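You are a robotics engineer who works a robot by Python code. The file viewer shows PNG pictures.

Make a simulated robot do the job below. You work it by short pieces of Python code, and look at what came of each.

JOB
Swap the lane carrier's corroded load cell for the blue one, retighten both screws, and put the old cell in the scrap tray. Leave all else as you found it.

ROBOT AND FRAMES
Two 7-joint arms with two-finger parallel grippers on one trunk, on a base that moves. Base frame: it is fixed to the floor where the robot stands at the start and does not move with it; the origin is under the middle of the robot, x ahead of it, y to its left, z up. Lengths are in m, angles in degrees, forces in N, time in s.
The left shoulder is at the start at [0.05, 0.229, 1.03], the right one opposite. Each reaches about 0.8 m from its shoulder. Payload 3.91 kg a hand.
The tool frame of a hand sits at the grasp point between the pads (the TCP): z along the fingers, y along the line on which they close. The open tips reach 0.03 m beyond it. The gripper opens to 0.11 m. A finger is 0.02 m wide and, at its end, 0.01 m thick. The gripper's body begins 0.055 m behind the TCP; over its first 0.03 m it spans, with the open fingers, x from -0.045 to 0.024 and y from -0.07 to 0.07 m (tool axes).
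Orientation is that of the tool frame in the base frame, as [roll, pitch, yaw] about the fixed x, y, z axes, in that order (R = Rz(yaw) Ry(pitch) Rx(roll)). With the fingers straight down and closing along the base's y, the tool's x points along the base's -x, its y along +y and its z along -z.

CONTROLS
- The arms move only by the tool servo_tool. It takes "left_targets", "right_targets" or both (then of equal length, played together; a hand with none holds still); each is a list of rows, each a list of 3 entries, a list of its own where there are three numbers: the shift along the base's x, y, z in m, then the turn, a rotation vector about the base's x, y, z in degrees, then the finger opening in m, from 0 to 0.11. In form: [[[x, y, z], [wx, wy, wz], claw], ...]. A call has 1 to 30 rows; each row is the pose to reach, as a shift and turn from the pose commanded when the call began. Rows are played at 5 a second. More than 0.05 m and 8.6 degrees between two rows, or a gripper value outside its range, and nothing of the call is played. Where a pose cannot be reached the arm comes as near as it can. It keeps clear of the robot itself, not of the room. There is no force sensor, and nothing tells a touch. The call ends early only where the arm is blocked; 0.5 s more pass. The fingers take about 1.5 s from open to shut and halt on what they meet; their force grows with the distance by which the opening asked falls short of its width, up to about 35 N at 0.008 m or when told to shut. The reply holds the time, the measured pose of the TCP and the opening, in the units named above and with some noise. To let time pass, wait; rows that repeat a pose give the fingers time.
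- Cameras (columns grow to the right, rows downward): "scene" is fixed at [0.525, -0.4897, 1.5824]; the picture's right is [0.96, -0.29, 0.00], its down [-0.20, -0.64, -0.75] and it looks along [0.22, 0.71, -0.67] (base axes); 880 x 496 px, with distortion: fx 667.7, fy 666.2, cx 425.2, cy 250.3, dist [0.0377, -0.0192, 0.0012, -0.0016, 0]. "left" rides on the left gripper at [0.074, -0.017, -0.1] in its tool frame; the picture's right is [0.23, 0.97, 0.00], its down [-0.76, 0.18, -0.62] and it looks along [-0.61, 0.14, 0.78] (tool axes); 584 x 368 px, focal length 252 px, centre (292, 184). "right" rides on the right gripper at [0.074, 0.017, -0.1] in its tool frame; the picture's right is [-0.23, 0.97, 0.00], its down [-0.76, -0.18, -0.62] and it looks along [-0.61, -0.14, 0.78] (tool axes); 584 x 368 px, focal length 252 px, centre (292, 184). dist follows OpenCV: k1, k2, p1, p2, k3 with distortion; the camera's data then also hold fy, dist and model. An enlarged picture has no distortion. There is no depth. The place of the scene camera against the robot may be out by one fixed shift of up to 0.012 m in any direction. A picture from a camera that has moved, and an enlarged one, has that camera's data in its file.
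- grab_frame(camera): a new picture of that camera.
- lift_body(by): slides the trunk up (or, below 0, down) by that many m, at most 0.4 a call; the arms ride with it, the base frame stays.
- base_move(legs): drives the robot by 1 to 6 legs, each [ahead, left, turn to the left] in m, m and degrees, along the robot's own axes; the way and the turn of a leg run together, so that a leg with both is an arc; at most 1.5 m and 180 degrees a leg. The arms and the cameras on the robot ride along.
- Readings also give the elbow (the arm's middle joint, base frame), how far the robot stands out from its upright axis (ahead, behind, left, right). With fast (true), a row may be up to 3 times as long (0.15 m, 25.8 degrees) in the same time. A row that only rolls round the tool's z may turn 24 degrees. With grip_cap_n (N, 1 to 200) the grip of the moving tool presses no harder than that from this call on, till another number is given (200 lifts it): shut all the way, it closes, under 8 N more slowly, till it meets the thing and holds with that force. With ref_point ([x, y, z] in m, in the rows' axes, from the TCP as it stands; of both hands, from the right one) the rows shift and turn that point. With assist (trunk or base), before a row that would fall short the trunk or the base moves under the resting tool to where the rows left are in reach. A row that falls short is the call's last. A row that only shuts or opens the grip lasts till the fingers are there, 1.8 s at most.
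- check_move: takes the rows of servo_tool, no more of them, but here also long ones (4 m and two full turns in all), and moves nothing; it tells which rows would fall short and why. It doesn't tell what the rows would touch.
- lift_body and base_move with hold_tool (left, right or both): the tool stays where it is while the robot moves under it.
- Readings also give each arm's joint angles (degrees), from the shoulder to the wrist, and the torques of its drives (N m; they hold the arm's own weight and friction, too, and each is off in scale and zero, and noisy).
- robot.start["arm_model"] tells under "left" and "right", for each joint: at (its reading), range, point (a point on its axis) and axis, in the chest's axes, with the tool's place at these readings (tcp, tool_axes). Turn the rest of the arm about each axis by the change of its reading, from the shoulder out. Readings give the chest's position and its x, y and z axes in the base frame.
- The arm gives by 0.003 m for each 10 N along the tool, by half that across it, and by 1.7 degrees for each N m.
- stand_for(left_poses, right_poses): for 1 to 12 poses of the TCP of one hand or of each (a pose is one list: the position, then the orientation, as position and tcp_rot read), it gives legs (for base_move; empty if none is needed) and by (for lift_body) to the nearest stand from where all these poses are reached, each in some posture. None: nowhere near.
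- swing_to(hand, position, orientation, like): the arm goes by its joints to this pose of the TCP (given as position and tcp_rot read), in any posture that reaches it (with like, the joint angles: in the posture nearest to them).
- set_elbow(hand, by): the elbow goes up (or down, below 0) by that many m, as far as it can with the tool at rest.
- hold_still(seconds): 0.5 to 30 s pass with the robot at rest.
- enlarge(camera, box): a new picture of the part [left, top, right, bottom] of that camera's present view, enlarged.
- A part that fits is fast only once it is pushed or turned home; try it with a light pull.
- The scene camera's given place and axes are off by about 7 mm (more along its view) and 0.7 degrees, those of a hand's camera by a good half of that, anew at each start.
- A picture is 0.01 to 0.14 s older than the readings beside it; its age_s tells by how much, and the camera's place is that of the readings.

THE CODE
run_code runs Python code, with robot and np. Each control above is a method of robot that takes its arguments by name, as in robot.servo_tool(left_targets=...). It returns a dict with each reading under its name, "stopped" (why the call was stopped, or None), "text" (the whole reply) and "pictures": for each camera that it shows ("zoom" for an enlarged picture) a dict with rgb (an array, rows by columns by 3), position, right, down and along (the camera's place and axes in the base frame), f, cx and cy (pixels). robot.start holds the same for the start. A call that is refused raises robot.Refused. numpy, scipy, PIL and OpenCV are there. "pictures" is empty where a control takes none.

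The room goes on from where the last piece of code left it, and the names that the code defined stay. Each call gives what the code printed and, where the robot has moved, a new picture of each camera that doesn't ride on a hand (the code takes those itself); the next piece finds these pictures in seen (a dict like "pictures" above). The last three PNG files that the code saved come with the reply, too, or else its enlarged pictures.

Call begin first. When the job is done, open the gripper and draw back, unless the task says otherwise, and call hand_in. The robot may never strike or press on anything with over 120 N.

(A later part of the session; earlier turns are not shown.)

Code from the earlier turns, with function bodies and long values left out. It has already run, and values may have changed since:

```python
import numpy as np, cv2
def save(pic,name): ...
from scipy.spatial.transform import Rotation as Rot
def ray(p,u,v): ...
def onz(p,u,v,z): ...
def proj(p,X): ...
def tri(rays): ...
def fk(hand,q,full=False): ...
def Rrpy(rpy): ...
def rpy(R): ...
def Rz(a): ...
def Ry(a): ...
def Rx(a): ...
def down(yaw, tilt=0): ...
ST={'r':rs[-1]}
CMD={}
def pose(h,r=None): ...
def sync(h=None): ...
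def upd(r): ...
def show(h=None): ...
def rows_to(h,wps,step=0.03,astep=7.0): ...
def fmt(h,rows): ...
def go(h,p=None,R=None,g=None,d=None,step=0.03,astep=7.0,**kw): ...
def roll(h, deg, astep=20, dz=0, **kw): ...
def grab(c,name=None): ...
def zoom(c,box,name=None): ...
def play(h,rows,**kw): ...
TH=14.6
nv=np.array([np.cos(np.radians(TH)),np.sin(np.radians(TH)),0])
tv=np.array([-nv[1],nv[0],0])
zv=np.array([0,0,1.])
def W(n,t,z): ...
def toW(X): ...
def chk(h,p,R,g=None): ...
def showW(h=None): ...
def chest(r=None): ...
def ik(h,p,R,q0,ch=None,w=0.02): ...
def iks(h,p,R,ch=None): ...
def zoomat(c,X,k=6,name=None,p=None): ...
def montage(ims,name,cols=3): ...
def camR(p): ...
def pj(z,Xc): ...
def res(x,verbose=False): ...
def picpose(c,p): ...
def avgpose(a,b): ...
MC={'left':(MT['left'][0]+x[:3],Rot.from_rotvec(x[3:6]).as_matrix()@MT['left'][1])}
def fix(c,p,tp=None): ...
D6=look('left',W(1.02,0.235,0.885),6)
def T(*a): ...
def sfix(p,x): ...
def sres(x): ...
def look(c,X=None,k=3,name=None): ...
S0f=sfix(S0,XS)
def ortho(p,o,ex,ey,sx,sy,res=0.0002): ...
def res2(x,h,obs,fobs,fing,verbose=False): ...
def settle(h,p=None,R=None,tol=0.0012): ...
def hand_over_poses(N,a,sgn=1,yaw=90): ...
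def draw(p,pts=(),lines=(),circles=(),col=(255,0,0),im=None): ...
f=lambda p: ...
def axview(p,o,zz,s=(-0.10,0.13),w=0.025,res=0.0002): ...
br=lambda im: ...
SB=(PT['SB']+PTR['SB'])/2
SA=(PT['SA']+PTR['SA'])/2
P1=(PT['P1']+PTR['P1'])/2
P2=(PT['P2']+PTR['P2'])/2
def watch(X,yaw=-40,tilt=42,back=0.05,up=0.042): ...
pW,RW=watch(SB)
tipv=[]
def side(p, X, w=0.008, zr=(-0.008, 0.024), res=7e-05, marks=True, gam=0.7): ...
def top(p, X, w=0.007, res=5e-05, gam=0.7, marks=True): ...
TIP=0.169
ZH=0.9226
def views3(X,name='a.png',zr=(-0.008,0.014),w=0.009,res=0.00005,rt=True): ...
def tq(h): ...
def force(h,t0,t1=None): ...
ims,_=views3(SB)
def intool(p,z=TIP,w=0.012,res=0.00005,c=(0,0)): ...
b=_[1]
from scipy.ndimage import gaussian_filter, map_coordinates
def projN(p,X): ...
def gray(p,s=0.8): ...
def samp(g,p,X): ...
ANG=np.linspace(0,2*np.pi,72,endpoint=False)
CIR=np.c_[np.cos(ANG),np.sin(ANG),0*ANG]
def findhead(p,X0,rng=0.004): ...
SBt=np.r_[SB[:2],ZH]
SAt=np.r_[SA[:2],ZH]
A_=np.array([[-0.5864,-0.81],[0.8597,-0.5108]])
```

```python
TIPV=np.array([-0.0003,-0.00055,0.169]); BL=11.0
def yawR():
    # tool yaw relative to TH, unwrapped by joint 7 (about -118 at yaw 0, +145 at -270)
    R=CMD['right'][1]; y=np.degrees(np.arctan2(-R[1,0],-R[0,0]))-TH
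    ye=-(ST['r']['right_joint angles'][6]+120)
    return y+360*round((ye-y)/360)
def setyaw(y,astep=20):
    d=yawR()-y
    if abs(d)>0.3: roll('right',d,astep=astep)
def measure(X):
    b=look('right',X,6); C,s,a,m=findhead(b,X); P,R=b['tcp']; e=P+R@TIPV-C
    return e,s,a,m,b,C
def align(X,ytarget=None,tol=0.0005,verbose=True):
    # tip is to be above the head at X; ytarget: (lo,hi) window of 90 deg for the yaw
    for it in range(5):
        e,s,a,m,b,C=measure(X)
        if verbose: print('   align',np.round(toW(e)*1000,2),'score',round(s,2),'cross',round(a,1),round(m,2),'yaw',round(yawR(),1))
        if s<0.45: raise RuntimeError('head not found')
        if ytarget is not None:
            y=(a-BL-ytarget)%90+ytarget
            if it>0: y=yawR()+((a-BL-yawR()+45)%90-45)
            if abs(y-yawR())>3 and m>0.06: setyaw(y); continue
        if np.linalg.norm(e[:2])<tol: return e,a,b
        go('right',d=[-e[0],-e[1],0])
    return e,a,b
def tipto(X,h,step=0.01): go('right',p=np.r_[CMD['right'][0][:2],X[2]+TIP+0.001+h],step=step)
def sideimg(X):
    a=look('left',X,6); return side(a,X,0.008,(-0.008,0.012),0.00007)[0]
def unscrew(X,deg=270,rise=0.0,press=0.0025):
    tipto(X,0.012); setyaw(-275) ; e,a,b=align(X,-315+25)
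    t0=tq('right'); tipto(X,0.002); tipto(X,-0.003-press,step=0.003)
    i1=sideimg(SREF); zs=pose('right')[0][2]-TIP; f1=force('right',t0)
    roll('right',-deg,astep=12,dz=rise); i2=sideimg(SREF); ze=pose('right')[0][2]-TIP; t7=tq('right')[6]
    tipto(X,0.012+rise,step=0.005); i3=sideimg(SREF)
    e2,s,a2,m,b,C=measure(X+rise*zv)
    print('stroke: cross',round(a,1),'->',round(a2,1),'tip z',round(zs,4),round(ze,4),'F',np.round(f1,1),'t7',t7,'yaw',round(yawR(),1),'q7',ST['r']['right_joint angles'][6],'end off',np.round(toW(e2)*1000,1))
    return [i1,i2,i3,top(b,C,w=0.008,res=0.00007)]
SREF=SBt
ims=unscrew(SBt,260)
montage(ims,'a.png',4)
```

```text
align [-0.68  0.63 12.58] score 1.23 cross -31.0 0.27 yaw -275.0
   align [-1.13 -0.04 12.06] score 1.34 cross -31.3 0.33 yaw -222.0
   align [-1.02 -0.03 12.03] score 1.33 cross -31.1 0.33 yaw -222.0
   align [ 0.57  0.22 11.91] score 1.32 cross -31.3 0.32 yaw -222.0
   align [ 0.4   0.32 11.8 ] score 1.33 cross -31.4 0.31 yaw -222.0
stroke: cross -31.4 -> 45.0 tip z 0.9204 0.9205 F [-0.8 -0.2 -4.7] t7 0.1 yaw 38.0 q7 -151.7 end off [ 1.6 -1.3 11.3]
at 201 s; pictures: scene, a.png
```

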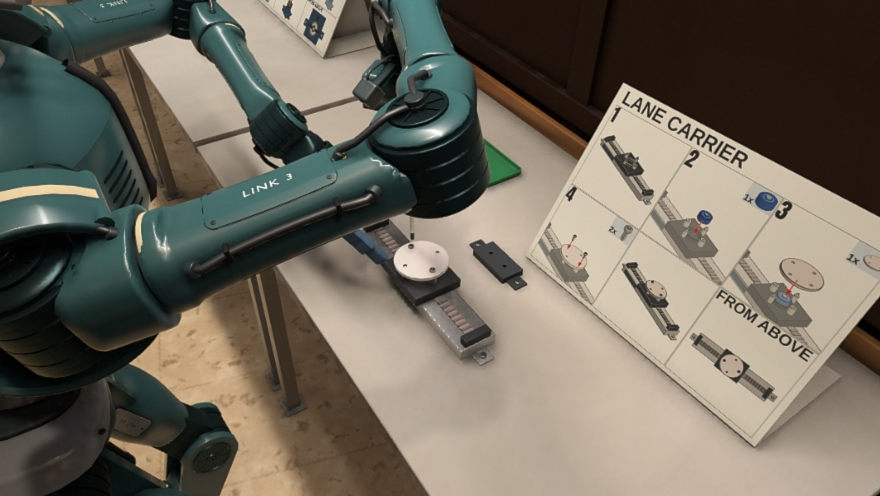

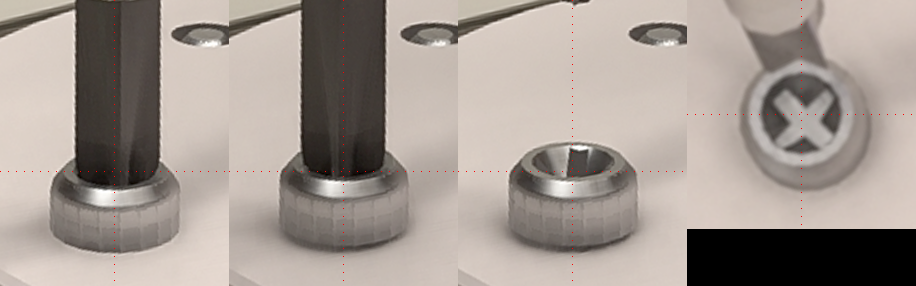

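```python
def unscrew(X,press=0.0025,rise=0.0006,yend=30,verbose=False):
    tipto(X,0.012)
    y=yawR()-5; setyaw((y+290)%90-290); e,a,b=align(X,-290,verbose=verbose)
    t0=tq('right'); tipto(X,0.002); tipto(X,-0.003-press,step=0.003)
    zs=pose('right')[0][2]-TIP; f1=force('right',t0); deg=min(275,yend+8-yawR())
    roll('right',-deg,astep=12,dz=rise); i2=sideimg(SREF); ze=pose('right')[0][2]-TIP; t7=tq('right')[6]
    tipto(X,0.012+rise,step=0.005); i3=sideimg(SREF)
    e2,s,a2,m,b,C=measure(X+rise*zv)
    print('stroke',round(deg),'cross',round(a,1),'->',round(a2,1),'expected',round((a+deg-5+45)%90-45,1),'tip z',round(zs,4),round(ze,4),'F',np.round(f1,1),'t7',t7,'yaw',round(yawR(),1),'q7',ST['r']['right_joint angles'][6],'start off',np.round(toW(e)*1000,1),'end off',np.round(toW(e2)*1000,1),'score',round(s,2))
    return [i2,i3,top(b,C,w=0.008,res=0.00007)],deg-5
turned={'B':310}
allims=[]
for i in range(3):
    ims,d=unscrew(SBt+zv*turned['B']/360*0.0008); turned['B']+=d; allims+=ims
print(turned); montage(allims,'a.png',6)
```

```text
stroke 275 cross -44.8 -> 43.7 expected -44.8 tip z 0.9206 0.9209 F [-1.1 -0.7 -3.9] t7 0.16 yaw 38.0 q7 -151.7 start off [ 0.4  0.2 12.6] end off [ 1.3 -0.1 11.9] score 1.02
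stroke 275 cross 44.1 -> 43.8 expected 44.1 tip z 0.9214 0.9229 F [-1.4 -1.1 -3.4] t7 0.1 yaw 38.0 q7 -152.1 start off [-0.1  0.2 12.6] end off [ 0.5 -0.9 12.1] score 0.93
stroke 275 cross 44.1 -> 44.0 expected 44.1 tip z 0.9231 0.9234 F [-0.9  0.4 -4.9] t7 0.08 yaw 38.0 q7 -152.0 start off [-0.5  0.3 12.2] end off [ 0.6 -0.9 13.4] score 0.92
{'B': np.float64(1119.9864250870196)}
at 244 s; pictures: scene, a.png
```

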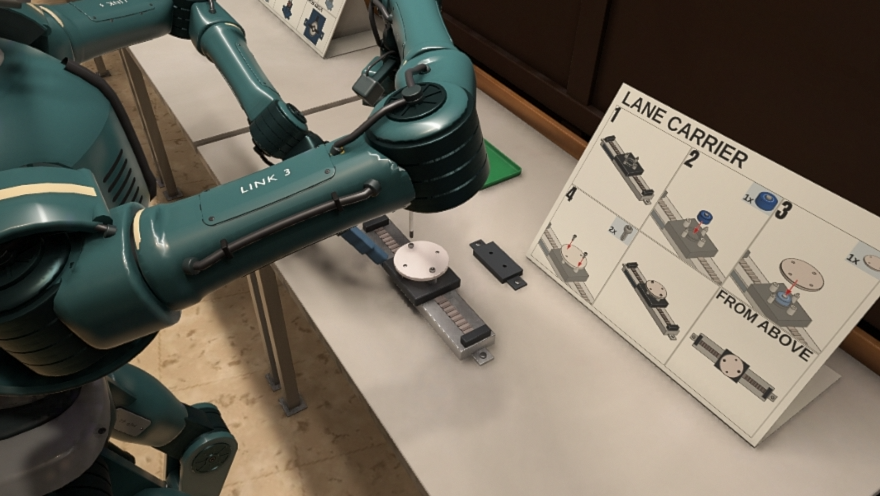

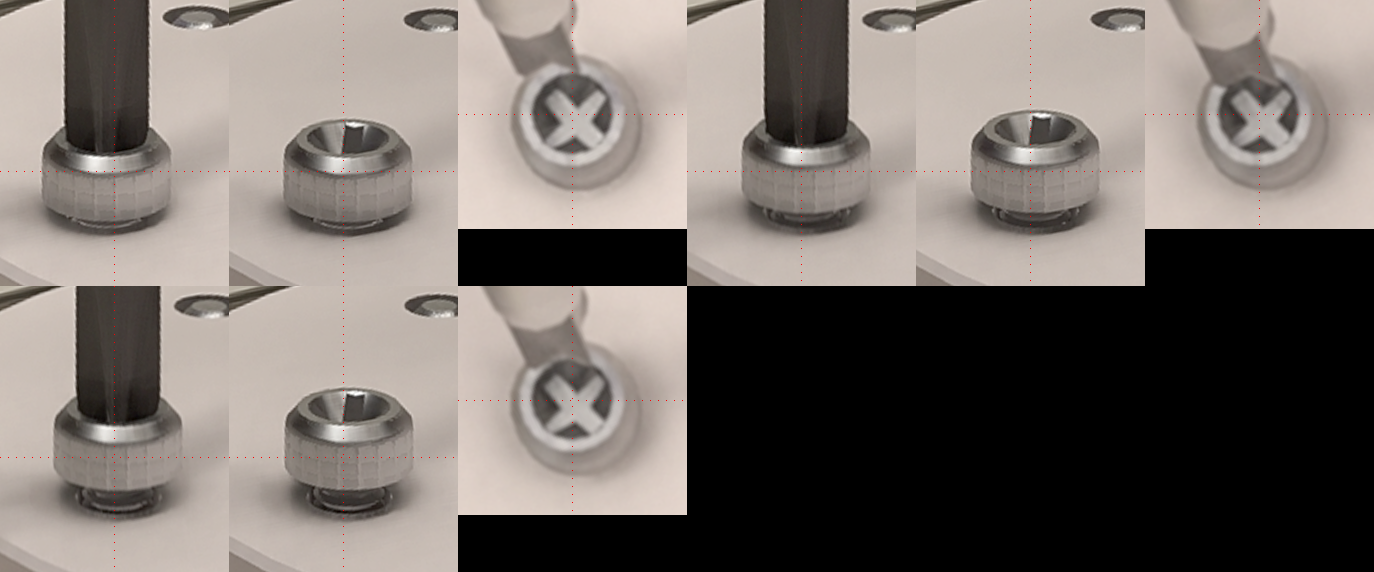

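```python
def tm(im,tp):
    r=cv2.matchTemplate(im,tp,cv2.TM_CCOEFF_NORMED); _,mx,_,l=cv2.minMaxLoc(r); return np.array(l),mx
ref=allims[-2]; tp_pin=ref[5:35,170:222].copy(); tp_head=ref[128:200,50:190].copy()
def hgt(im):
    a,m1=tm(im[:70],tp_pin); b,m2=tm(im,tp_head); return np.round((a-b-np.array([120,-123]))*0.07,2),round(m1,2),round(m2,2)
print([hgt(allims[i]) for i in (1,4,7)])
allims=[]
for i in range(2):
    ims,d=unscrew(SBt+zv*turned['B']/360*0.0008); turned['B']+=d; allims+=ims; print(hgt(ims[1]))
print(turned); montage(allims,'a.png',6)
```

```text
[(array([ 0.  , -1.26]), 0.97, 0.9), (array([-0.07, -0.56]), 0.98, 0.94), (array([0., 0.]), 1.0, 1.0)]
stroke 275 cross 44.1 -> 44.3 expected 44.1 tip z 0.9214 0.9228 F [-0.5  0.7 -5.5] t7 0.05 yaw 38.0 q7 -152.0 start off [ 0.1  0.5 12.5] end off [ 0.1 -0.4 12.1] score 0.77
(array([0.  , 0.56]), 0.98, 0.93)
stroke 275 cross 44.1 -> 44.0 expected 44.1 tip z 0.9229 0.9237 F [-1.9  0.2 -4.6] t7 0.05 yaw 38.0 q7 -151.8 start off [ 0.5  0.1 14. ] end off [ 0.3 -1.2 10.9] score 0.77
(array([0.  , 1.26]), 0.97, 0.92)
{'B': np.float64(1659.9864250870196)}
at 269 s; pictures: scene, a.png
```

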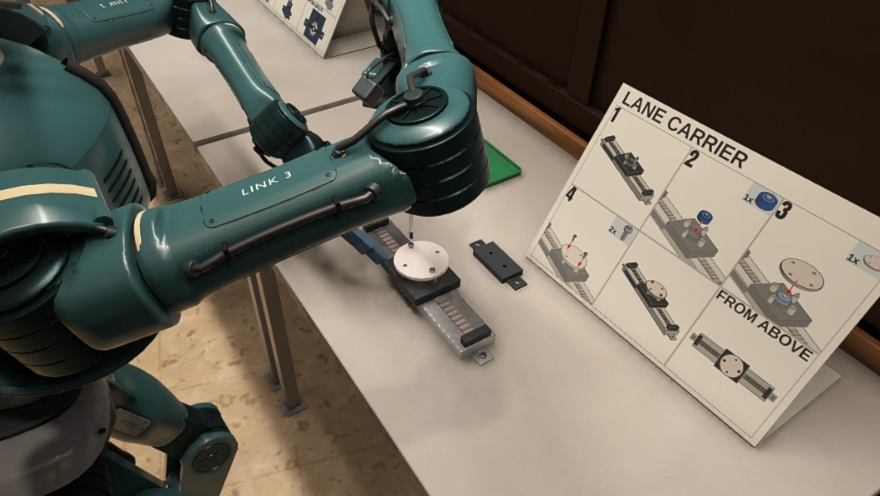

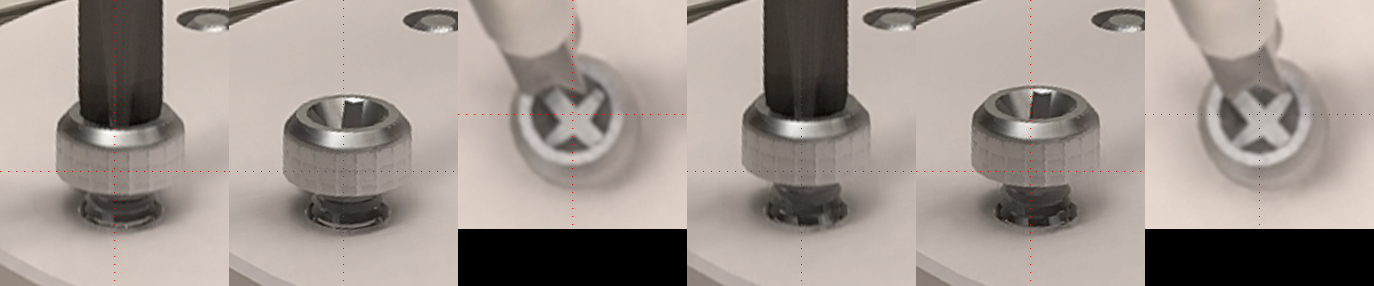

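```python
allims=[]; last=1.26
for i in range(4):
    ims,d=unscrew(SBt+zv*turned['B']/360*0.0008,press=0.002); turned['B']+=d; allims+=ims; h=hgt(ims[1]); print(h)
    if h[0][1]-last<0.35 or abs(h[0][0])>0.2: break
    last=h[0][1]
print(turned); montage(allims,'a.png',6)
```

```text
stroke 275 cross 44.1 -> -42.0 expected 44.1 tip z 0.9248 0.9244 F [ 1.1  1.7 -6.5] t7 0.09 yaw 38.0 q7 -152.0 start off [ 0.1 -0.  12.6] end off [ 1.3  0.5 11.8] score 0.8
(array([-0.42,  1.54]), 0.97, 0.89)
{'B': np.float64(1929.9864250870196)}
at 283 s; pictures: scene, a.png
```

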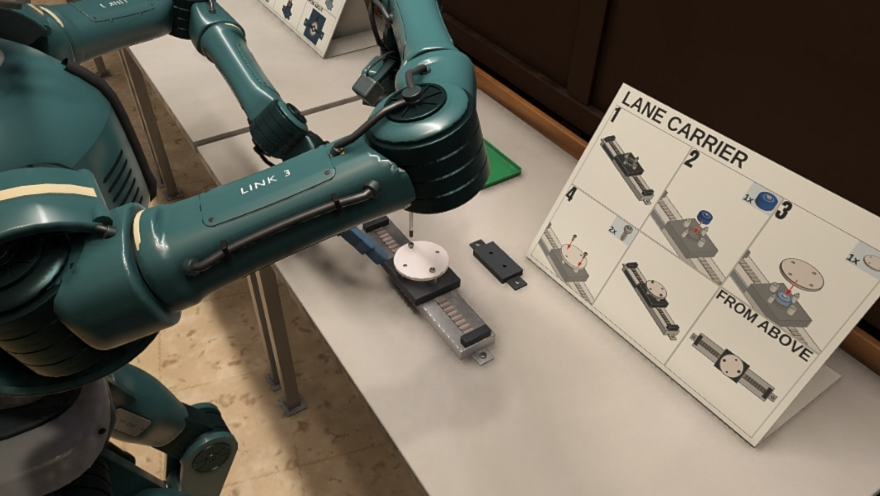

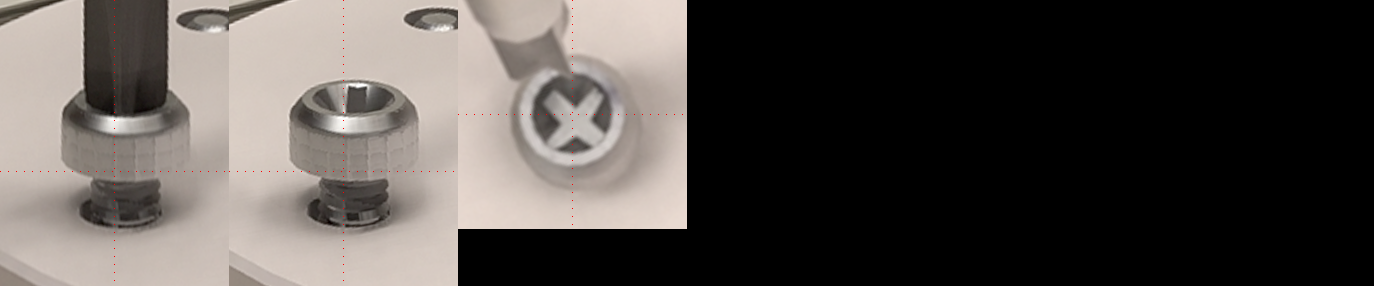

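```python
tipto(SBt,0.03); go('right',d=SAt-SBt,step=0.015); setyaw(-275)
SREF=SAt; turned['A']=0
tipto(SAt,0.012); e,a,b=align(SAt,-290)
ims,_=views3(SAt,'a.png',zr=(-0.008,0.016))
```

```text
align [ 0.06  1.17 11.81] score 1.24 cross 6.1 0.28 yaw -275.0
   align [-0.92 -1.35 12.94] score 1.16 cross 8.0 0.21 yaw -275.0
   align [ 0.59  0.6  12.7 ] score 1.27 cross 6.1 0.29 yaw -275.0
   align [-0.07  0.79 14.49] score 1.28 cross 5.9 0.28 yaw -275.0
   align [ 0.3  -0.13 13.26] score 1.24 cross 5.8 0.27 yaw -275.0
at 292 s; pictures: scene, a.png
```

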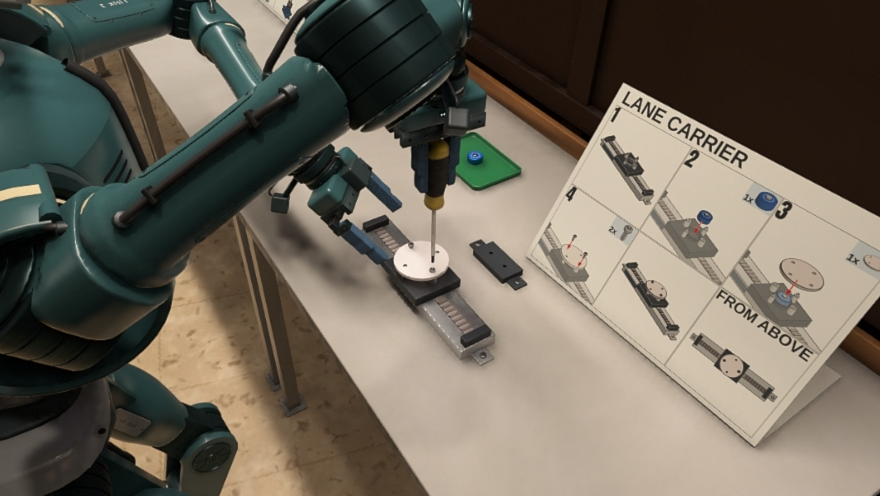

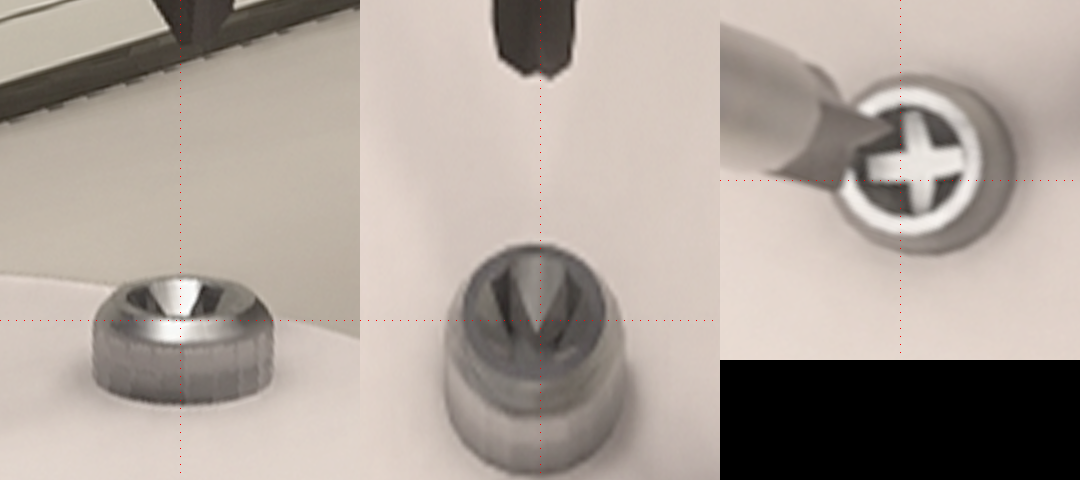

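```python
t0=tq('right'); tipto(SAt,0.002); tipto(SAt,-0.003-0.003,step=0.003); print(force('right',t0),tq('right')[6])
for i in range(10):
    roll('right',-3); P,R=pose('right'); print(round(yawR(),1),'lag',round(np.degrees(Rot.from_matrix(CMD['right'][1].T@R).as_rotvec()[2]),2),'t7',tq('right')[6],'gap',ST['r']['right_finger_gap'])
roll('right',-245,astep=12,dz=0.0006); i2=sideimg(SREF)
tipto(SAt,0.0126,step=0.005); i3=sideimg(SREF); turned['A']=270
allims=[i2,i3]
for i in range(3):
    ims,d=unscrew(SAt+zv*turned['A']/360*0.0008); turned['A']+=d; allims+=ims[:2]
print(turned); montage(allims,'a.png',4)
```

```text
[ 1.4888  2.0408 -5.0532] 0.06
-272.0 lag 0.1 t7 0.07 gap 0.029
-269.0 lag 0.2 t7 0.07 gap 0.029
-266.0 lag 0.1 t7 0.06 gap 0.029
-263.0 lag 0.2 t7 0.15 gap 0.029
-260.0 lag 0.3 t7 0.07 gap 0.029
-257.0 lag -0.0 t7 0.14 gap 0.029
-254.0 lag 0.4 t7 0.06 gap 0.029
-251.0 lag 0.2 t7 0.07 gap 0.029
-248.0 lag 0.3 t7 0.1 gap 0.029
-245.0 lag 0.1 t7 0.08 gap 0.029
stroke 275 cross 5.5 -> 5.7 expected 5.5 tip z 0.9199 0.9209 F [ 1.5  0.9 -5.3] t7 0.08 yaw 0.0 q7 -117.9 start off [-0.3  0.  12.7] end off [-0.5 -0.8 13.5] score 1.11
stroke 275 cross 6.3 -> 5.4 expected 6.3 tip z 0.9208 0.9228 F [-0.8 -0.5 -3.9] t7 0.12 yaw 0.0 q7 -117.7 start off [-0.   0.2 12.1] end off [ 0.8 -0.1 13.1] score 1.08
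stroke 275 cross 6.3 -> 6.3 expected 6.3 tip z 0.9223 0.9225 F [ 0.3  0.3 -6.8] t7 0.08 yaw 0.0 q7 -117.7 start off [-0.1  0.1 12.4] end off [ 0.4 -0.3 11.9] score 0.99
{'B': np.float64(1929.9864250870196), 'A': 1080}
at 345 s; pictures: scene, a.png
```

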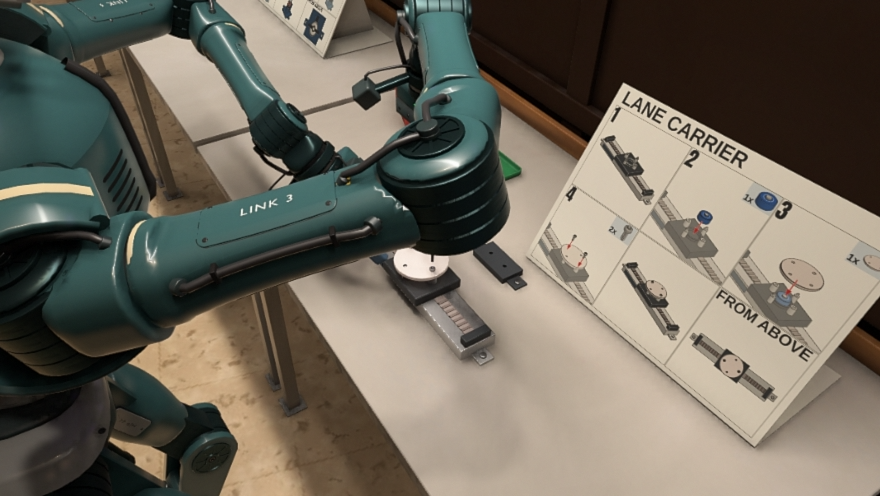

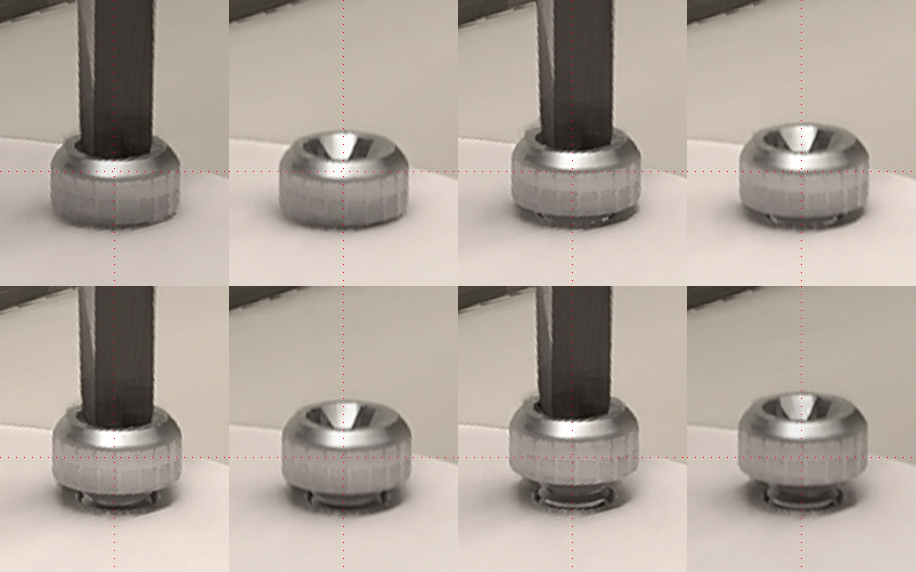

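```python
allims=[]
for i in range(3):
    ims,d=unscrew(SAt+zv*turned['A']/360*0.0008,press=0.002); turned['A']+=d; allims+=ims[:2]
print(turned); montage(allims,'a.png',6)
```

```text
stroke 275 cross 6.6 -> 6.1 expected 6.6 tip z 0.9228 0.9232 F [-1.4 -2.6 -1.2] t7 0.08 yaw 0.0 q7 -118.0 start off [ 0.2 -0.4 12.4] end off [ 2.1 -0.5 13.5] score 1.04
stroke 275 cross 5.8 -> 7.6 expected 5.8 tip z 0.9231 0.9225 F [ 2.7  2.3 -7.2] t7 0.07 yaw -0.0 q7 -117.8 start off [-0.3 -0.  13.1] end off [-0.8 -2.7 13.7] score 0.92
stroke 275 cross 7.5 -> 11.1 expected 7.5 tip z 0.9243 0.924 F [ 0.9  0.3 -4. ] t7 0.13 yaw 0.0 q7 -117.6 start off [ 0.1  0.7 12.3] end off [ 0.8 -1.  11.6] score 0.92
{'B': np.float64(1929.9864250870196), 'A': 1890}
at 385 s; pictures: scene, a.png
```

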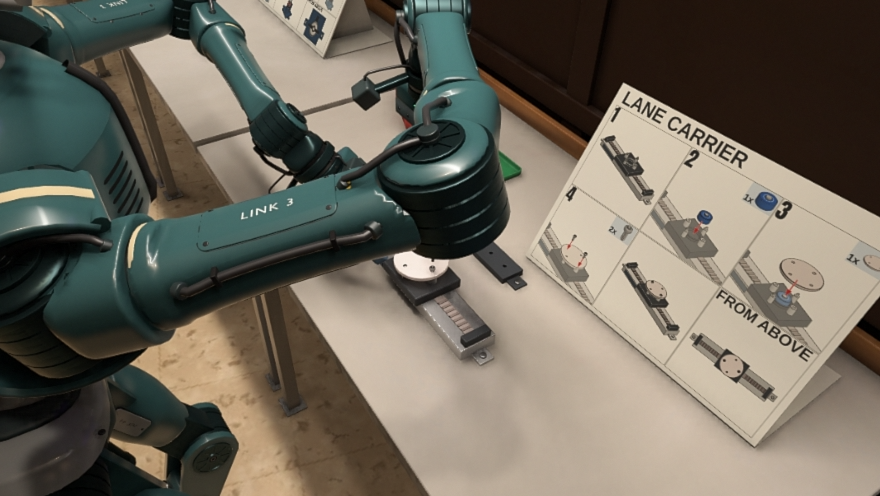

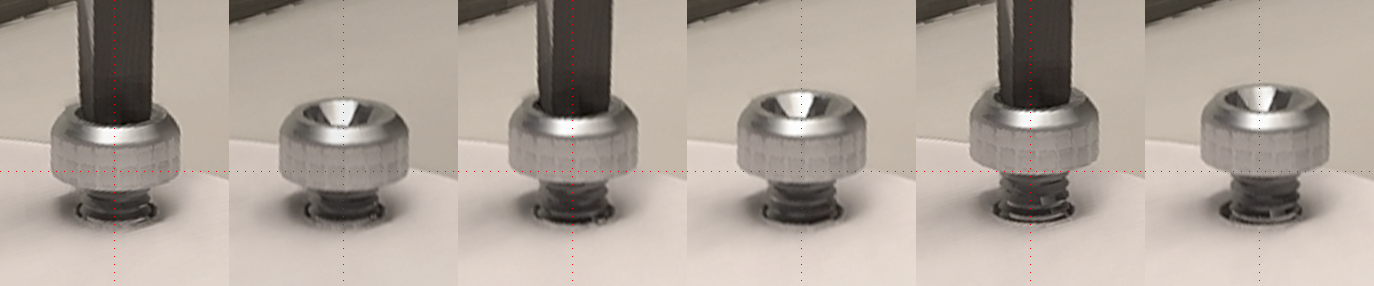

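```python
tipto(SAt,0.06); go('right',W(0.66,-0.36,1.10),down(TH-60)); showW('right')
go('left',pW+W(-0.03,0.04,0.06),RW); go('left',W(0.76,0.02,1.02),down(TH+20)); showW('left')
cL=onz(S0f,527,257,0.862); cR=onz(S0f,755,446,0.862); e=(cR-cL)/np.linalg.norm(cR-cL); o,d=ray(S0f,625,84); cT=o+d*((cL-o)@e)/(d@e)
print('card',toW(cL),toW(cR),toW(cT))
BC=T((D6,905,573),(S0f,475.3,155.5))
for uv in [(396,85),(443,82),(459,117),(406,122)]: print('red',toW(onz(S0f,*uv,0.888)))
for uv in [(430,150),(472,131),(522,171),(476,190)]: print('green',toW(onz(S0f,*uv,0.868)))
V1=look('left',W(0.77,0.005,0.92),2.8,'a.png')
look('scene',W(0.77,0.005,0.91),6,'b.png')
```

```text
right W [ 0.6601 -0.3602  1.0997] [179.6, 0.0, 134.4] gap 0.029 q [114.7, 84.3, -102.6, 109.1, -83.8, 100.2, -95.2] err mm [ 0.1 -0.2 -0.3]
left W [0.7595 0.0216 1.0203] [179.8, -0.1, -145.5] gap 0.1102 q [90.2, 4.5, -91.2, 76.8, -89.4, 89.1, -87.5] err mm [-0.5  1.6  0.3]
card [ 0.9508 -0.026   0.862 ] [ 0.978  -0.4418  0.862 ] [ 1.0985 -0.0163  1.1249]
[1.0331 0.239  0.8774] [1.11 1.11]
red [1.0289 0.5344 0.888 ]
red [1.124  0.4948 0.888 ]
red [1.0726 0.3554 0.888 ]
red [0.9706 0.3929 0.888 ]
green [0.9752 0.3092 0.868 ]
green [1.0847 0.3246 0.868 ]
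green [1.0859 0.1624 0.868 ]
green [0.9782 0.1577 0.868 ]
at 393 s; pictures: scene, a.png, b.png
```

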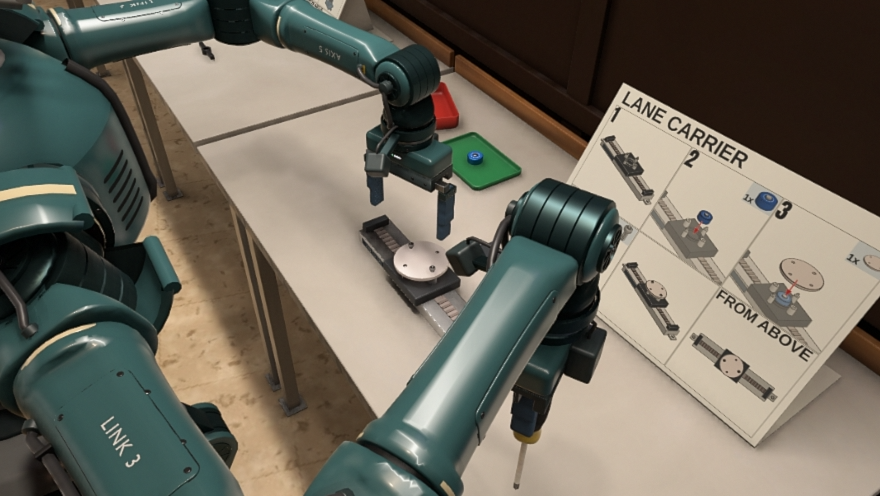

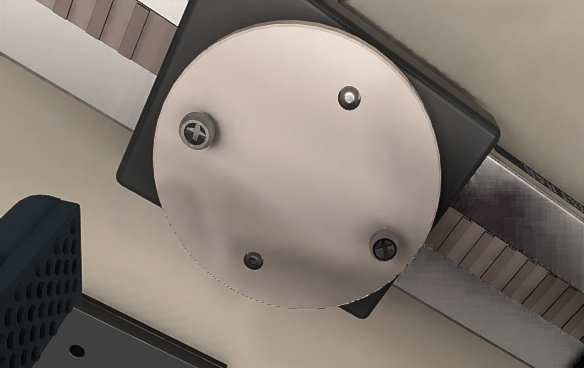

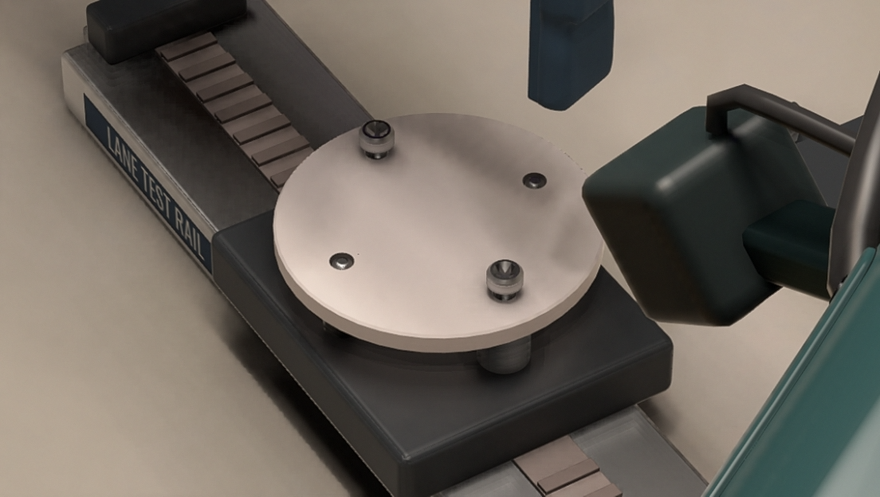

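```python
def ont(p,u,v,t):
    o,d=ray(p,u,v); return toW(o+d*(t-o@tv)/(d@tv))
print('chest front',ont(S0f,176,240,0.05),'waist',ont(S0f,128,400,0.05),'knee',ont(S0f,238,435,-0.05), 'chest W',toW(chest()[0]))
targets=[('carrier',W(0.77,0.005,0.94),down(TH+20)),('block',W(0.897,-0.005,0.90),down(TH-50)),('block+',W(0.897,-0.005,0.98),down(TH-50)),('cell',W(0.77,0.005,0.93),down(TH+45)),('blue',W(1.033,0.239,0.895),down(TH)),('blue+',W(1.033,0.239,0.97),down(TH)),('red',W(1.03,0.43,0.90),down(TH+20,15))]
for (n,t,hd,z) in [(0.37,0.05,-12,1.16),(0.38,0.05,-15,1.16)]:
    ch=(W(n,t,z),Rz(TH+hd)); print(n,t,hd,z)
    for nm,p,R in targets:
        q=ik('left',p,R,np.array([95,20,-100,70,-80,80,-100.]),ch); print('  ',nm,np.round(q[0]),round(q[1],2),round(q[2]),q[3])
```

```text
chest front [0.4553 0.05   1.063 ] waist [0.3377 0.05   0.8304] knee [ 0.4465 -0.05    0.7906] chest W [0.2893 0.0694 1.2158]
0.37 0.05 -12 1.16
   carrier [  96.   22. -103.  106.  -87.   79.  -65.] 0.0 36 [0.7737 0.2999 1.1884]
   block [  88.   16. -100.   74.  -89.   80. -160.] 0.0 12 [0.7767 0.2652 1.144 ]
   block+ [  96.   17.  -98.   75.  -82.   85. -160.] 0.0 12 [0.7755 0.2692 1.1913]
   cell [  95.   22. -103.  106.  -89.   78.  -40.] 0.0 37 [0.7744 0.2996 1.1799]
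   blue [  84.   33.  -94.   49.  -89.   81. -152.] 0.0 20 [0.761  0.3583 1.1312]
   blue+ [  93.   35.  -98.   51.  -84.   87. -152.] 0.0 20 [0.7601 0.3643 1.1734]
   red [  82.   58.  -91.   62.  -99.   68. -142.] 0.0 30 [0.6936 0.4739 1.1331]
0.38 0.05 -15 1.16
   carrier [  96.   26. -103.  111.  -88.   79.  -61.] 0.0 33 [0.7942 0.299  1.188 ]
   block [  88.   21. -100.   80.  -90.   79. -156.] 0.0 16 [0.7976 0.273  1.1469]
   block+ [  97.   22.  -99.   82.  -82.   85. -156.] 0.0 16 [0.7957 0.277  1.1947]
   cell [  95.   26. -103.  110.  -90.   79.  -36.] 0.0 34 [0.7949 0.2987 1.1795]
   blue [  84.   42.  -95.   59.  -89.   80. -148.] 0.0 24 [0.7722 0.3801 1.1344]
   blue+ [  94.   43.  -99.   61.  -84.   87. -147.] 0.0 25 [0.7707 0.385  1.1759]
   red [  80.   66.  -90.   69. -101.   69. -139.] 0.0 33 [0.6967 0.4865 1.1345]
at 393 s; pictures: none, as the robot has not moved
```

```python
go('left',W(0.74,0.12,1.08),down(TH+20)); go('right',W(0.66,-0.36,1.15))
r=upd(robot.base_move(legs=[[0.06,-0.01,0],[0,0,-12]])); sync(); print(r['stopped']); showW(); print(toW(chest()[0]),r['robot x, y, heading'])
r=upd(robot.lift_body(by=-0.04)); sync(); print(r['stopped']); showW(); print(toW(chest()[0]))
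```

```text
None
left W [0.7998 0.0148 1.0791] [179.8, -0.1, -157.7] gap 0.1102 q [96.3, 23.0, -88.3, 95.1, -83.9, 93.7, -87.6] err mm [0. 0. 0.]
right W [ 0.6221 -0.4403  1.1509] [179.6, 0.1, 122.7] gap 0.029 q [118.2, 81.9, -97.5, 106.0, -80.4, 108.1, -95.0] err mm [0. 0. 0.]
[0.3481 0.0588 1.2157] [0.3225, 0.143, 2.3]
None
left W [0.8005 0.0154 1.0413] [179.9, -0.1, -157.7] gap 0.1102 q [96.0, 22.9, -88.3, 95.0, -84.1, 93.7, -87.6] err mm [0. 0. 0.]
right W [ 0.6224 -0.4394  1.1112] [179.6, 0.1, 122.7] gap 0.029 q [117.9, 82.0, -97.5, 106.1, -80.5, 107.9, -95.0] err mm [0. 0. 0.]
[0.3481 0.0587 1.1777]
at 398 s; pictures: scene
```

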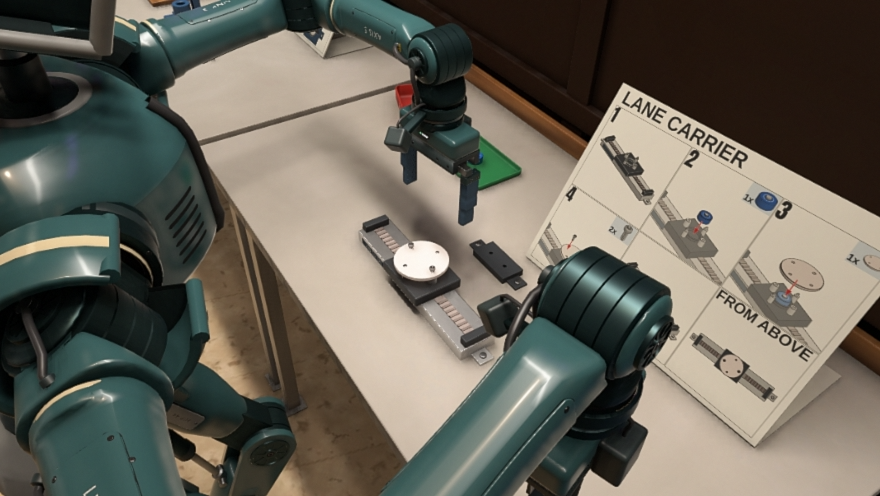

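```python
def findcirc(p,X0,r,sign=1,rng=0.004,mask=None,dr=0.0003,fit_r=False):
    g=np.log(gray(p)+10); c=CIR if mask is None else CIR[mask]
    def sc(C,r):
        C=np.atleast_2d(C)[:,None,:]; e=samp(g,p,C+c*(r+dr))-samp(g,p,C+c*(r-dr))
        return (np.clip(e*sign,-0.4,0.4) if sign else np.minimum(np.abs(e),0.3)).mean(1)
    a=np.arange(-rng,rng+1e-9,0.0002); G=X0+np.array([[i,j,0] for i in a for j in a])
    rs_=[r] if not fit_r else r+np.arange(-0.0006,0.00061,0.0002)
    S=np.array([sc(G,q) for q in rs_]); k,i=np.unravel_index(np.argmax(S),S.shape); C=G[i]; r=rs_[k]
    a=np.arange(-0.0002,0.00021,0.00004); G=C+np.array([[i,j,0] for i in a for j in a])
    rs_=[r] if not fit_r else r+np.arange(-0.0002,0.00021,0.00005)
    S=np.array([sc(G,q) for q in rs_]); k,i=np.unravel_index(np.argmax(S),S.shape)
    return G[i],rs_[k],S.max()
ZP=0.9192; PC=np.r_[((P1+P2+SA+SB)/4)[:2],ZP]; P1t=np.r_[P1[:2],ZP]; P2t=np.r_[P2[:2],ZP]; print(toW(PC))
go('left',PC+zv*0.07,down(TH+20)); upd(robot.hold_still(seconds=.5)); showW('left')
V2=look('left',PC,2.6)
for X in (P1t,P2t): C,r_,s=findcirc(V2,X,0.0028,fit_r=True); print(toW(C-X)*1000,r_,s)
C,r_,s=findcirc(V2,PC,0.040,0,fit_r=True); print(toW(C-PC)*1000,r_,s)
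im=draw(V2,circles=[(PC,zv,0.04),(PC-0.005*zv,zv,0.04),(P1t,zv,0.0028),(P2t,zv,0.0028)])
Vs=look('scene',PC,8)
save(im,'a.png'); save(draw(Vs,circles=[(PC,zv,0.04),(PC-0.005*zv,zv,0.04),(P1t,zv,0.0028),(P2t,zv,0.0028)]),'b.png')
```

```text
[0.7698 0.0053 0.9192]
left W [0.77   0.006  0.9881] [179.7, 0.1, -145.4] gap 0.1102 q [91.5, 22.0, -91.7, 100.6, -88.8, 88.9, -69.1] err mm [ 0.1  0.8 -1.1]
[-0.8649 -0.1467  0.    ] 0.0028 0.39999999999999997
[0.7101 0.1871 0.    ] 0.0022500000000000003 0.25128581273613165
[-0.9524 -0.1653  0.    ] 0.0408 0.2745054840461399
at 400 s; pictures: scene, a.png, b.png
```

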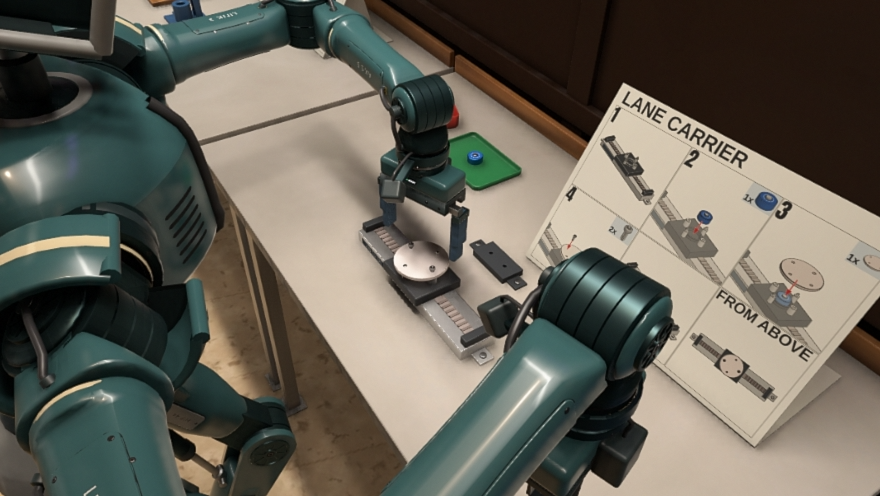

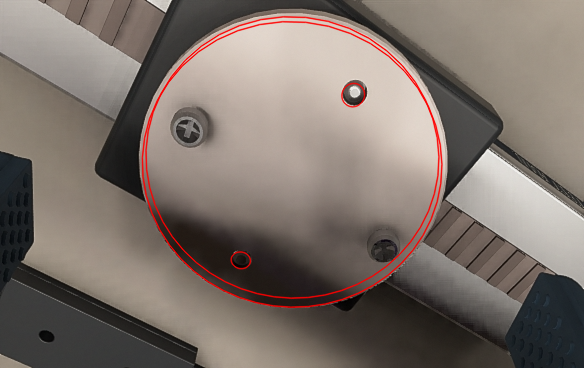

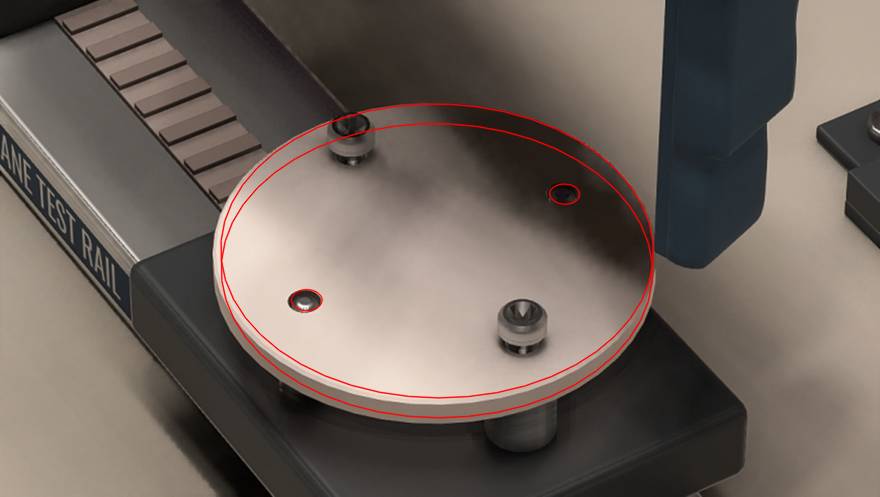

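```python
RPl=down(TH+20)
go('left',np.r_[PC[:2],0.9405],RPl,g=0.096,step=0.01); upd(robot.hold_still(seconds=.5)); showW('left')
V3=look('left',PC,2.0)
def platter_in(p,C0,az=0,show=True):
    d=Rz(TH+az)@np.array([0.028,0,0])
    a,_,s1=findcirc(p,C0-d,0.0028,0); b,_,s2=findcirc(p,C0+d,0.0028,0); c,_,s3=findcirc(p,C0,0.0408,0)
    P,R=p['tcp']
    if show: print('holes mid in tool',np.round(R.T@((a+b)/2-P)*1000,2),'rim',np.round(R.T@(c-P)*1000,2),'dist',round(np.linalg.norm(b-a)*1000,2),'az',round(np.degrees(np.arctan2((b-a)@tv,(b-a)@nv)),2),np.round([s1,s2,s3],2))
    return a,b,c
a,b,c=platter_in(V3,PC)
save(draw(V3,circles=[(c,zv,0.0408),(a,zv,0.0028),(b,zv,0.0028)]),'a.png'); look('scene',PC,6,'b.png')
```

```text
left W [0.7712 0.0057 0.9384] [179.7, 0.1, -145.4] gap 0.0959 q [86.9, 21.6, -95.1, 99.5, -93.9, 84.6, -69.5] err mm [ 1.4  0.4 -2.1]
holes mid in tool [ 2.44  0.55 19.05] rim [ 2.48  0.67 19.05] dist 56.04 az -0.35 [0.3  0.18 0.29]
at 402 s; pictures: scene, a.png, b.png
```

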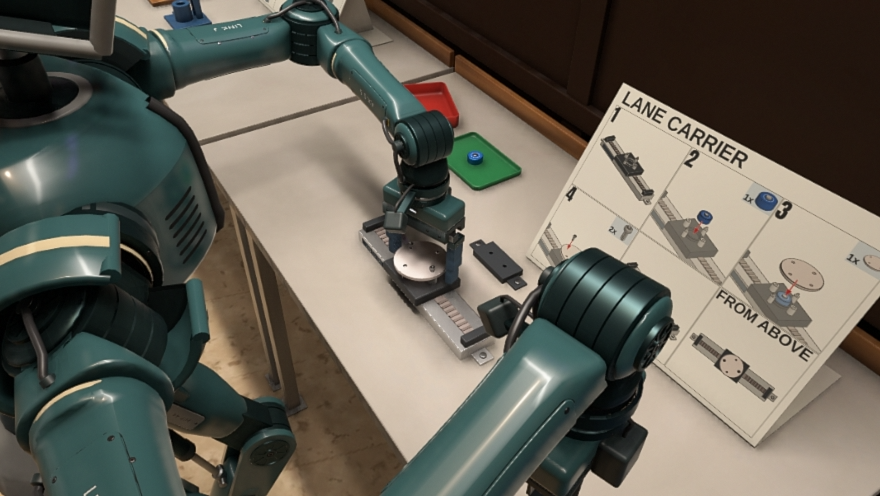

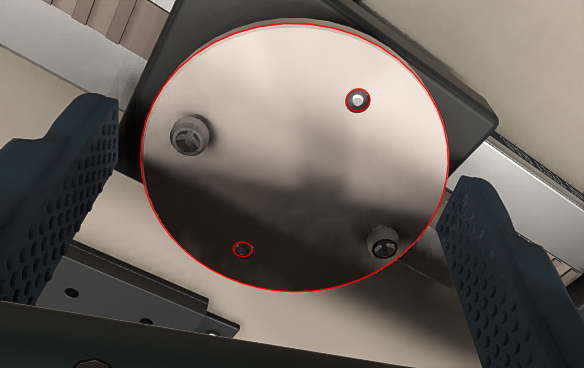

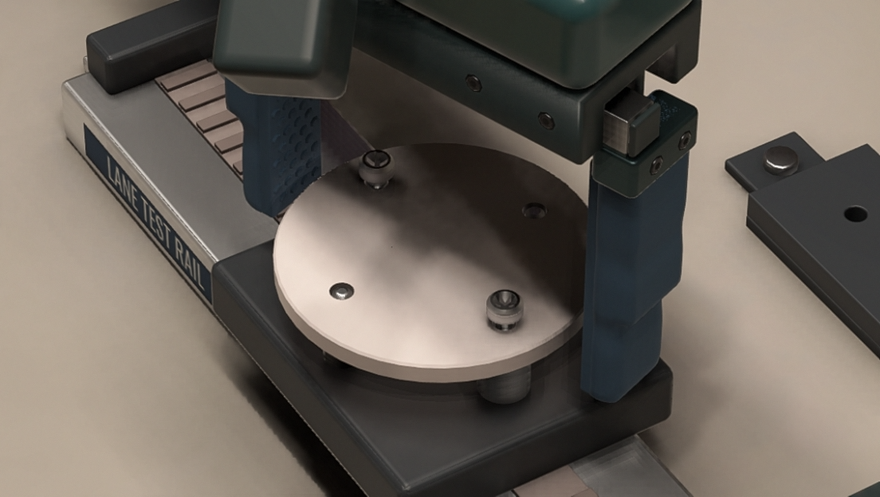

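```python
go('left',d=RPl@np.array([0.0018,0.0005,-0.001])); upd(robot.hold_still(seconds=.5))
V3=look('left',PC,2.0); a,b,c=platter_in(V3,PC)
go('left',g=0.0,grip_cap_n=20); upd(robot.hold_still(seconds=1)); showW('left')
V4=look('left',PC,2.0); a,b,c=platter_in(V4,PC); CMD_pick=(CMD['left'][0].copy(),CMD['left'][1].copy()); V_pick=V4
tl0=tq('left'); allims=[]
for i in range(4):
    go('left',d=[0,0,0.003]); showW('left'); print(force('left',tl0))
    allims.append(look('scene',PC+0.003*zv,9)['rgb'][40:460,170:710])
montage(allims,'a.png',2)
```

```text
holes mid in tool [-0.41  0.38 19.84] rim [-0.17  0.45 19.84] dist 56.2 az 0.12 [0.3  0.22 0.28]
left W [0.7685 0.0044 0.9397] [-179.8, 0.0, -145.4] gap 0.0806 q [86.9, 21.8, -94.9, 100.4, -94.1, 84.4, -68.8] err mm [ 0.6 -0.7 -1.8]
holes mid in tool [-0.88 -0.03 20.62] rim [-0.42 -0.32 20.62] dist 56.47 az 0.67 [0.3  0.2  0.29]
left W [0.7689 0.0045 0.9433] [-179.9, 0.0, -145.4] gap 0.0806 q [87.2, 21.8, -94.7, 100.5, -93.8, 84.8, -68.7] err mm [ 0.9 -0.6 -1.2]
[0.165  0.8362 2.607 ]
left W [0.7688 0.005  0.9465] [-179.8, 0.0, -145.4] gap 0.0806 q [87.5, 21.9, -94.5, 100.6, -93.5, 85.0, -68.7] err mm [ 0.8 -0.1 -1. ]
[-0.2052  1.791   2.5702]
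left W [0.7681 0.007  0.9467] [-179.9, 0.0, -145.4] gap 0.0806 q [87.7, 22.1, -94.3, 101.0, -93.3, 85.2, -68.7] err mm [ 0.1  1.9 -3.8]
[0.0034 0.8306 2.6238]
left W [0.7674 0.0038 0.9519] [-179.9, 0.0, -145.4] gap 0.0806 q [88.0, 22.0, -94.0, 101.0, -92.9, 85.6, -68.6] err mm [-0.5 -1.3 -1.6]
[ 0.5674 -0.1649  1.5826]
at 408 s; pictures: scene, a.png
```

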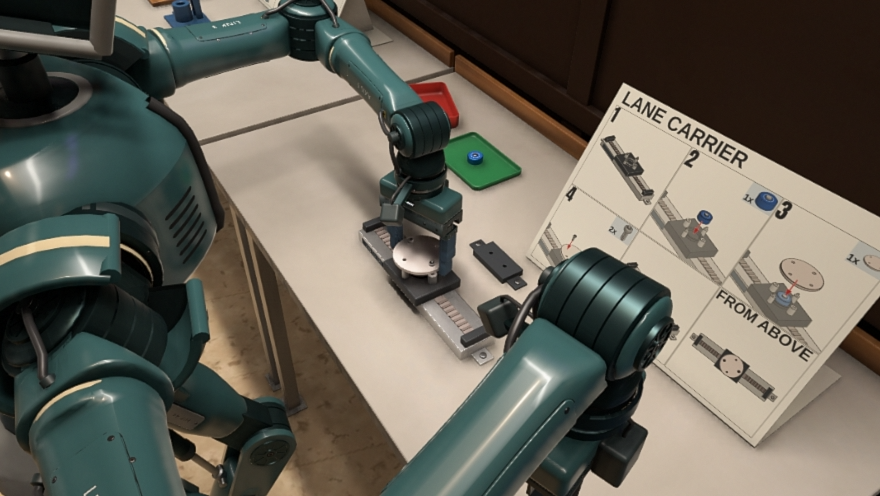

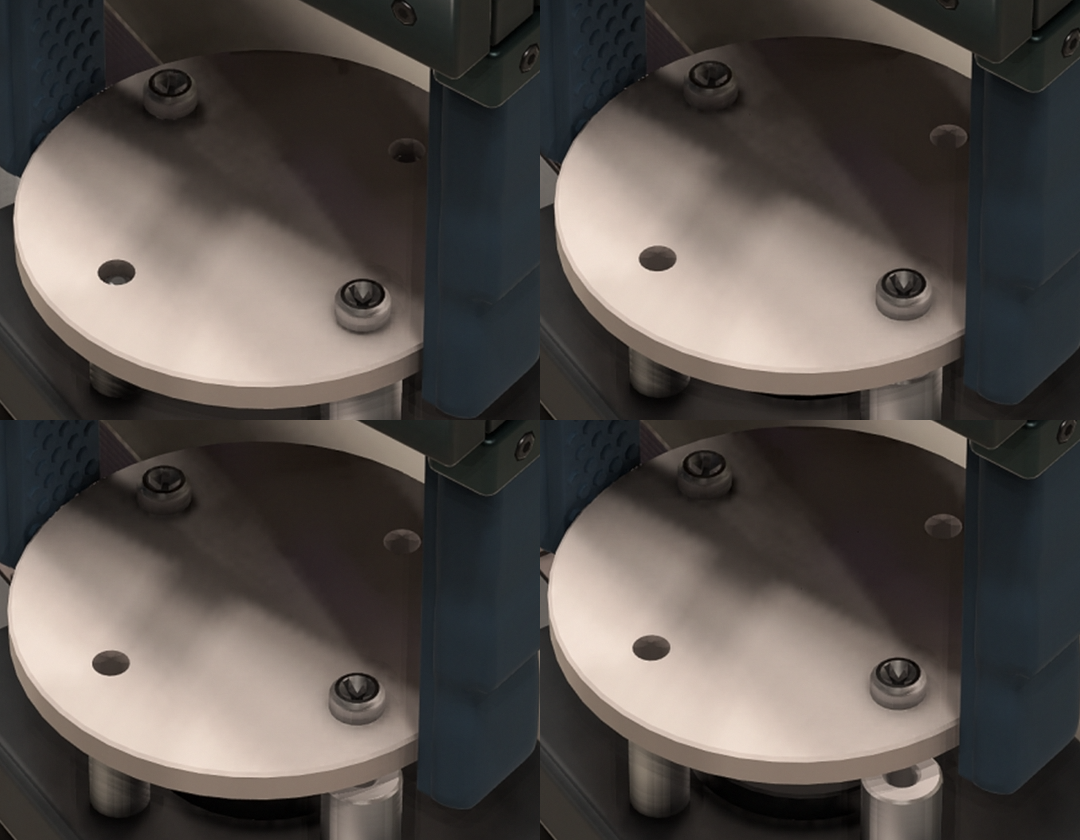

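```python
go('left',d=[0,0,0.035],step=0.007); showW('left')
# right hand as a side camera
def rwatch(X,yaw,tilt,dist,dz):
    R=down(TH+yaw,tilt); hz=Rz(TH+yaw)@np.array([1.,0,0]); cam=X-dist*hz+dz*zv
    p=cam-R@MC['right'][0]; return p,R,p+R@TIPV
for yaw in [70,85]:
  for tilt in [50,60]:
    p,R,tp=rwatch(PC,yaw,tilt,0.38,0.075)
    q=ik('right',p,R,np.array([95,60,-100,100,-80,80,-130.])); print(yaw,tilt,toW(p),'tip',toW(tp),np.round(q[0]),round(q[1],2),round(q[2]),q[3])
look('scene',PC+0.01*zv,6,'a.png')
```

```text
left W [0.7682 0.005  0.9869] [-179.9, 0.0, -145.4] gap 0.0806 q [91.1, 22.1, -91.4, 101.3, -89.4, 88.8, -68.7] err mm [ 0.2 -0.1 -1.6]
70 50 [ 0.7004 -0.2388  0.9866] tip [ 0.7453 -0.1171  0.8782] [ 119.   61. -147.  130. -118.    8. -172.] 11.31 0 [ 0.4371 -0.4667  1.2409]
70 60 [ 0.7002 -0.2394  1.0087] tip [ 0.7509 -0.1019  0.9245] [ 115.   60. -147.  106. -164.  -39. -125.] 7.2 0 [ 0.4463 -0.4657  1.2311]
85 50 [ 0.766  -0.2484  0.9866] tip [ 0.7778 -0.1193  0.8782] [ 108.   40. -147.   78. -164.  -60. -123.] 8.45 0 [ 0.542  -0.4116  1.2366]
85 60 [ 0.7659 -0.249   1.0087] tip [ 0.7792 -0.1031  0.9245] [ 111.   43. -147.   79. -164.  -67. -122.] 4.84 0 [ 0.5259 -0.4219  1.2442]
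at 409 s; pictures: scene, a.png
```

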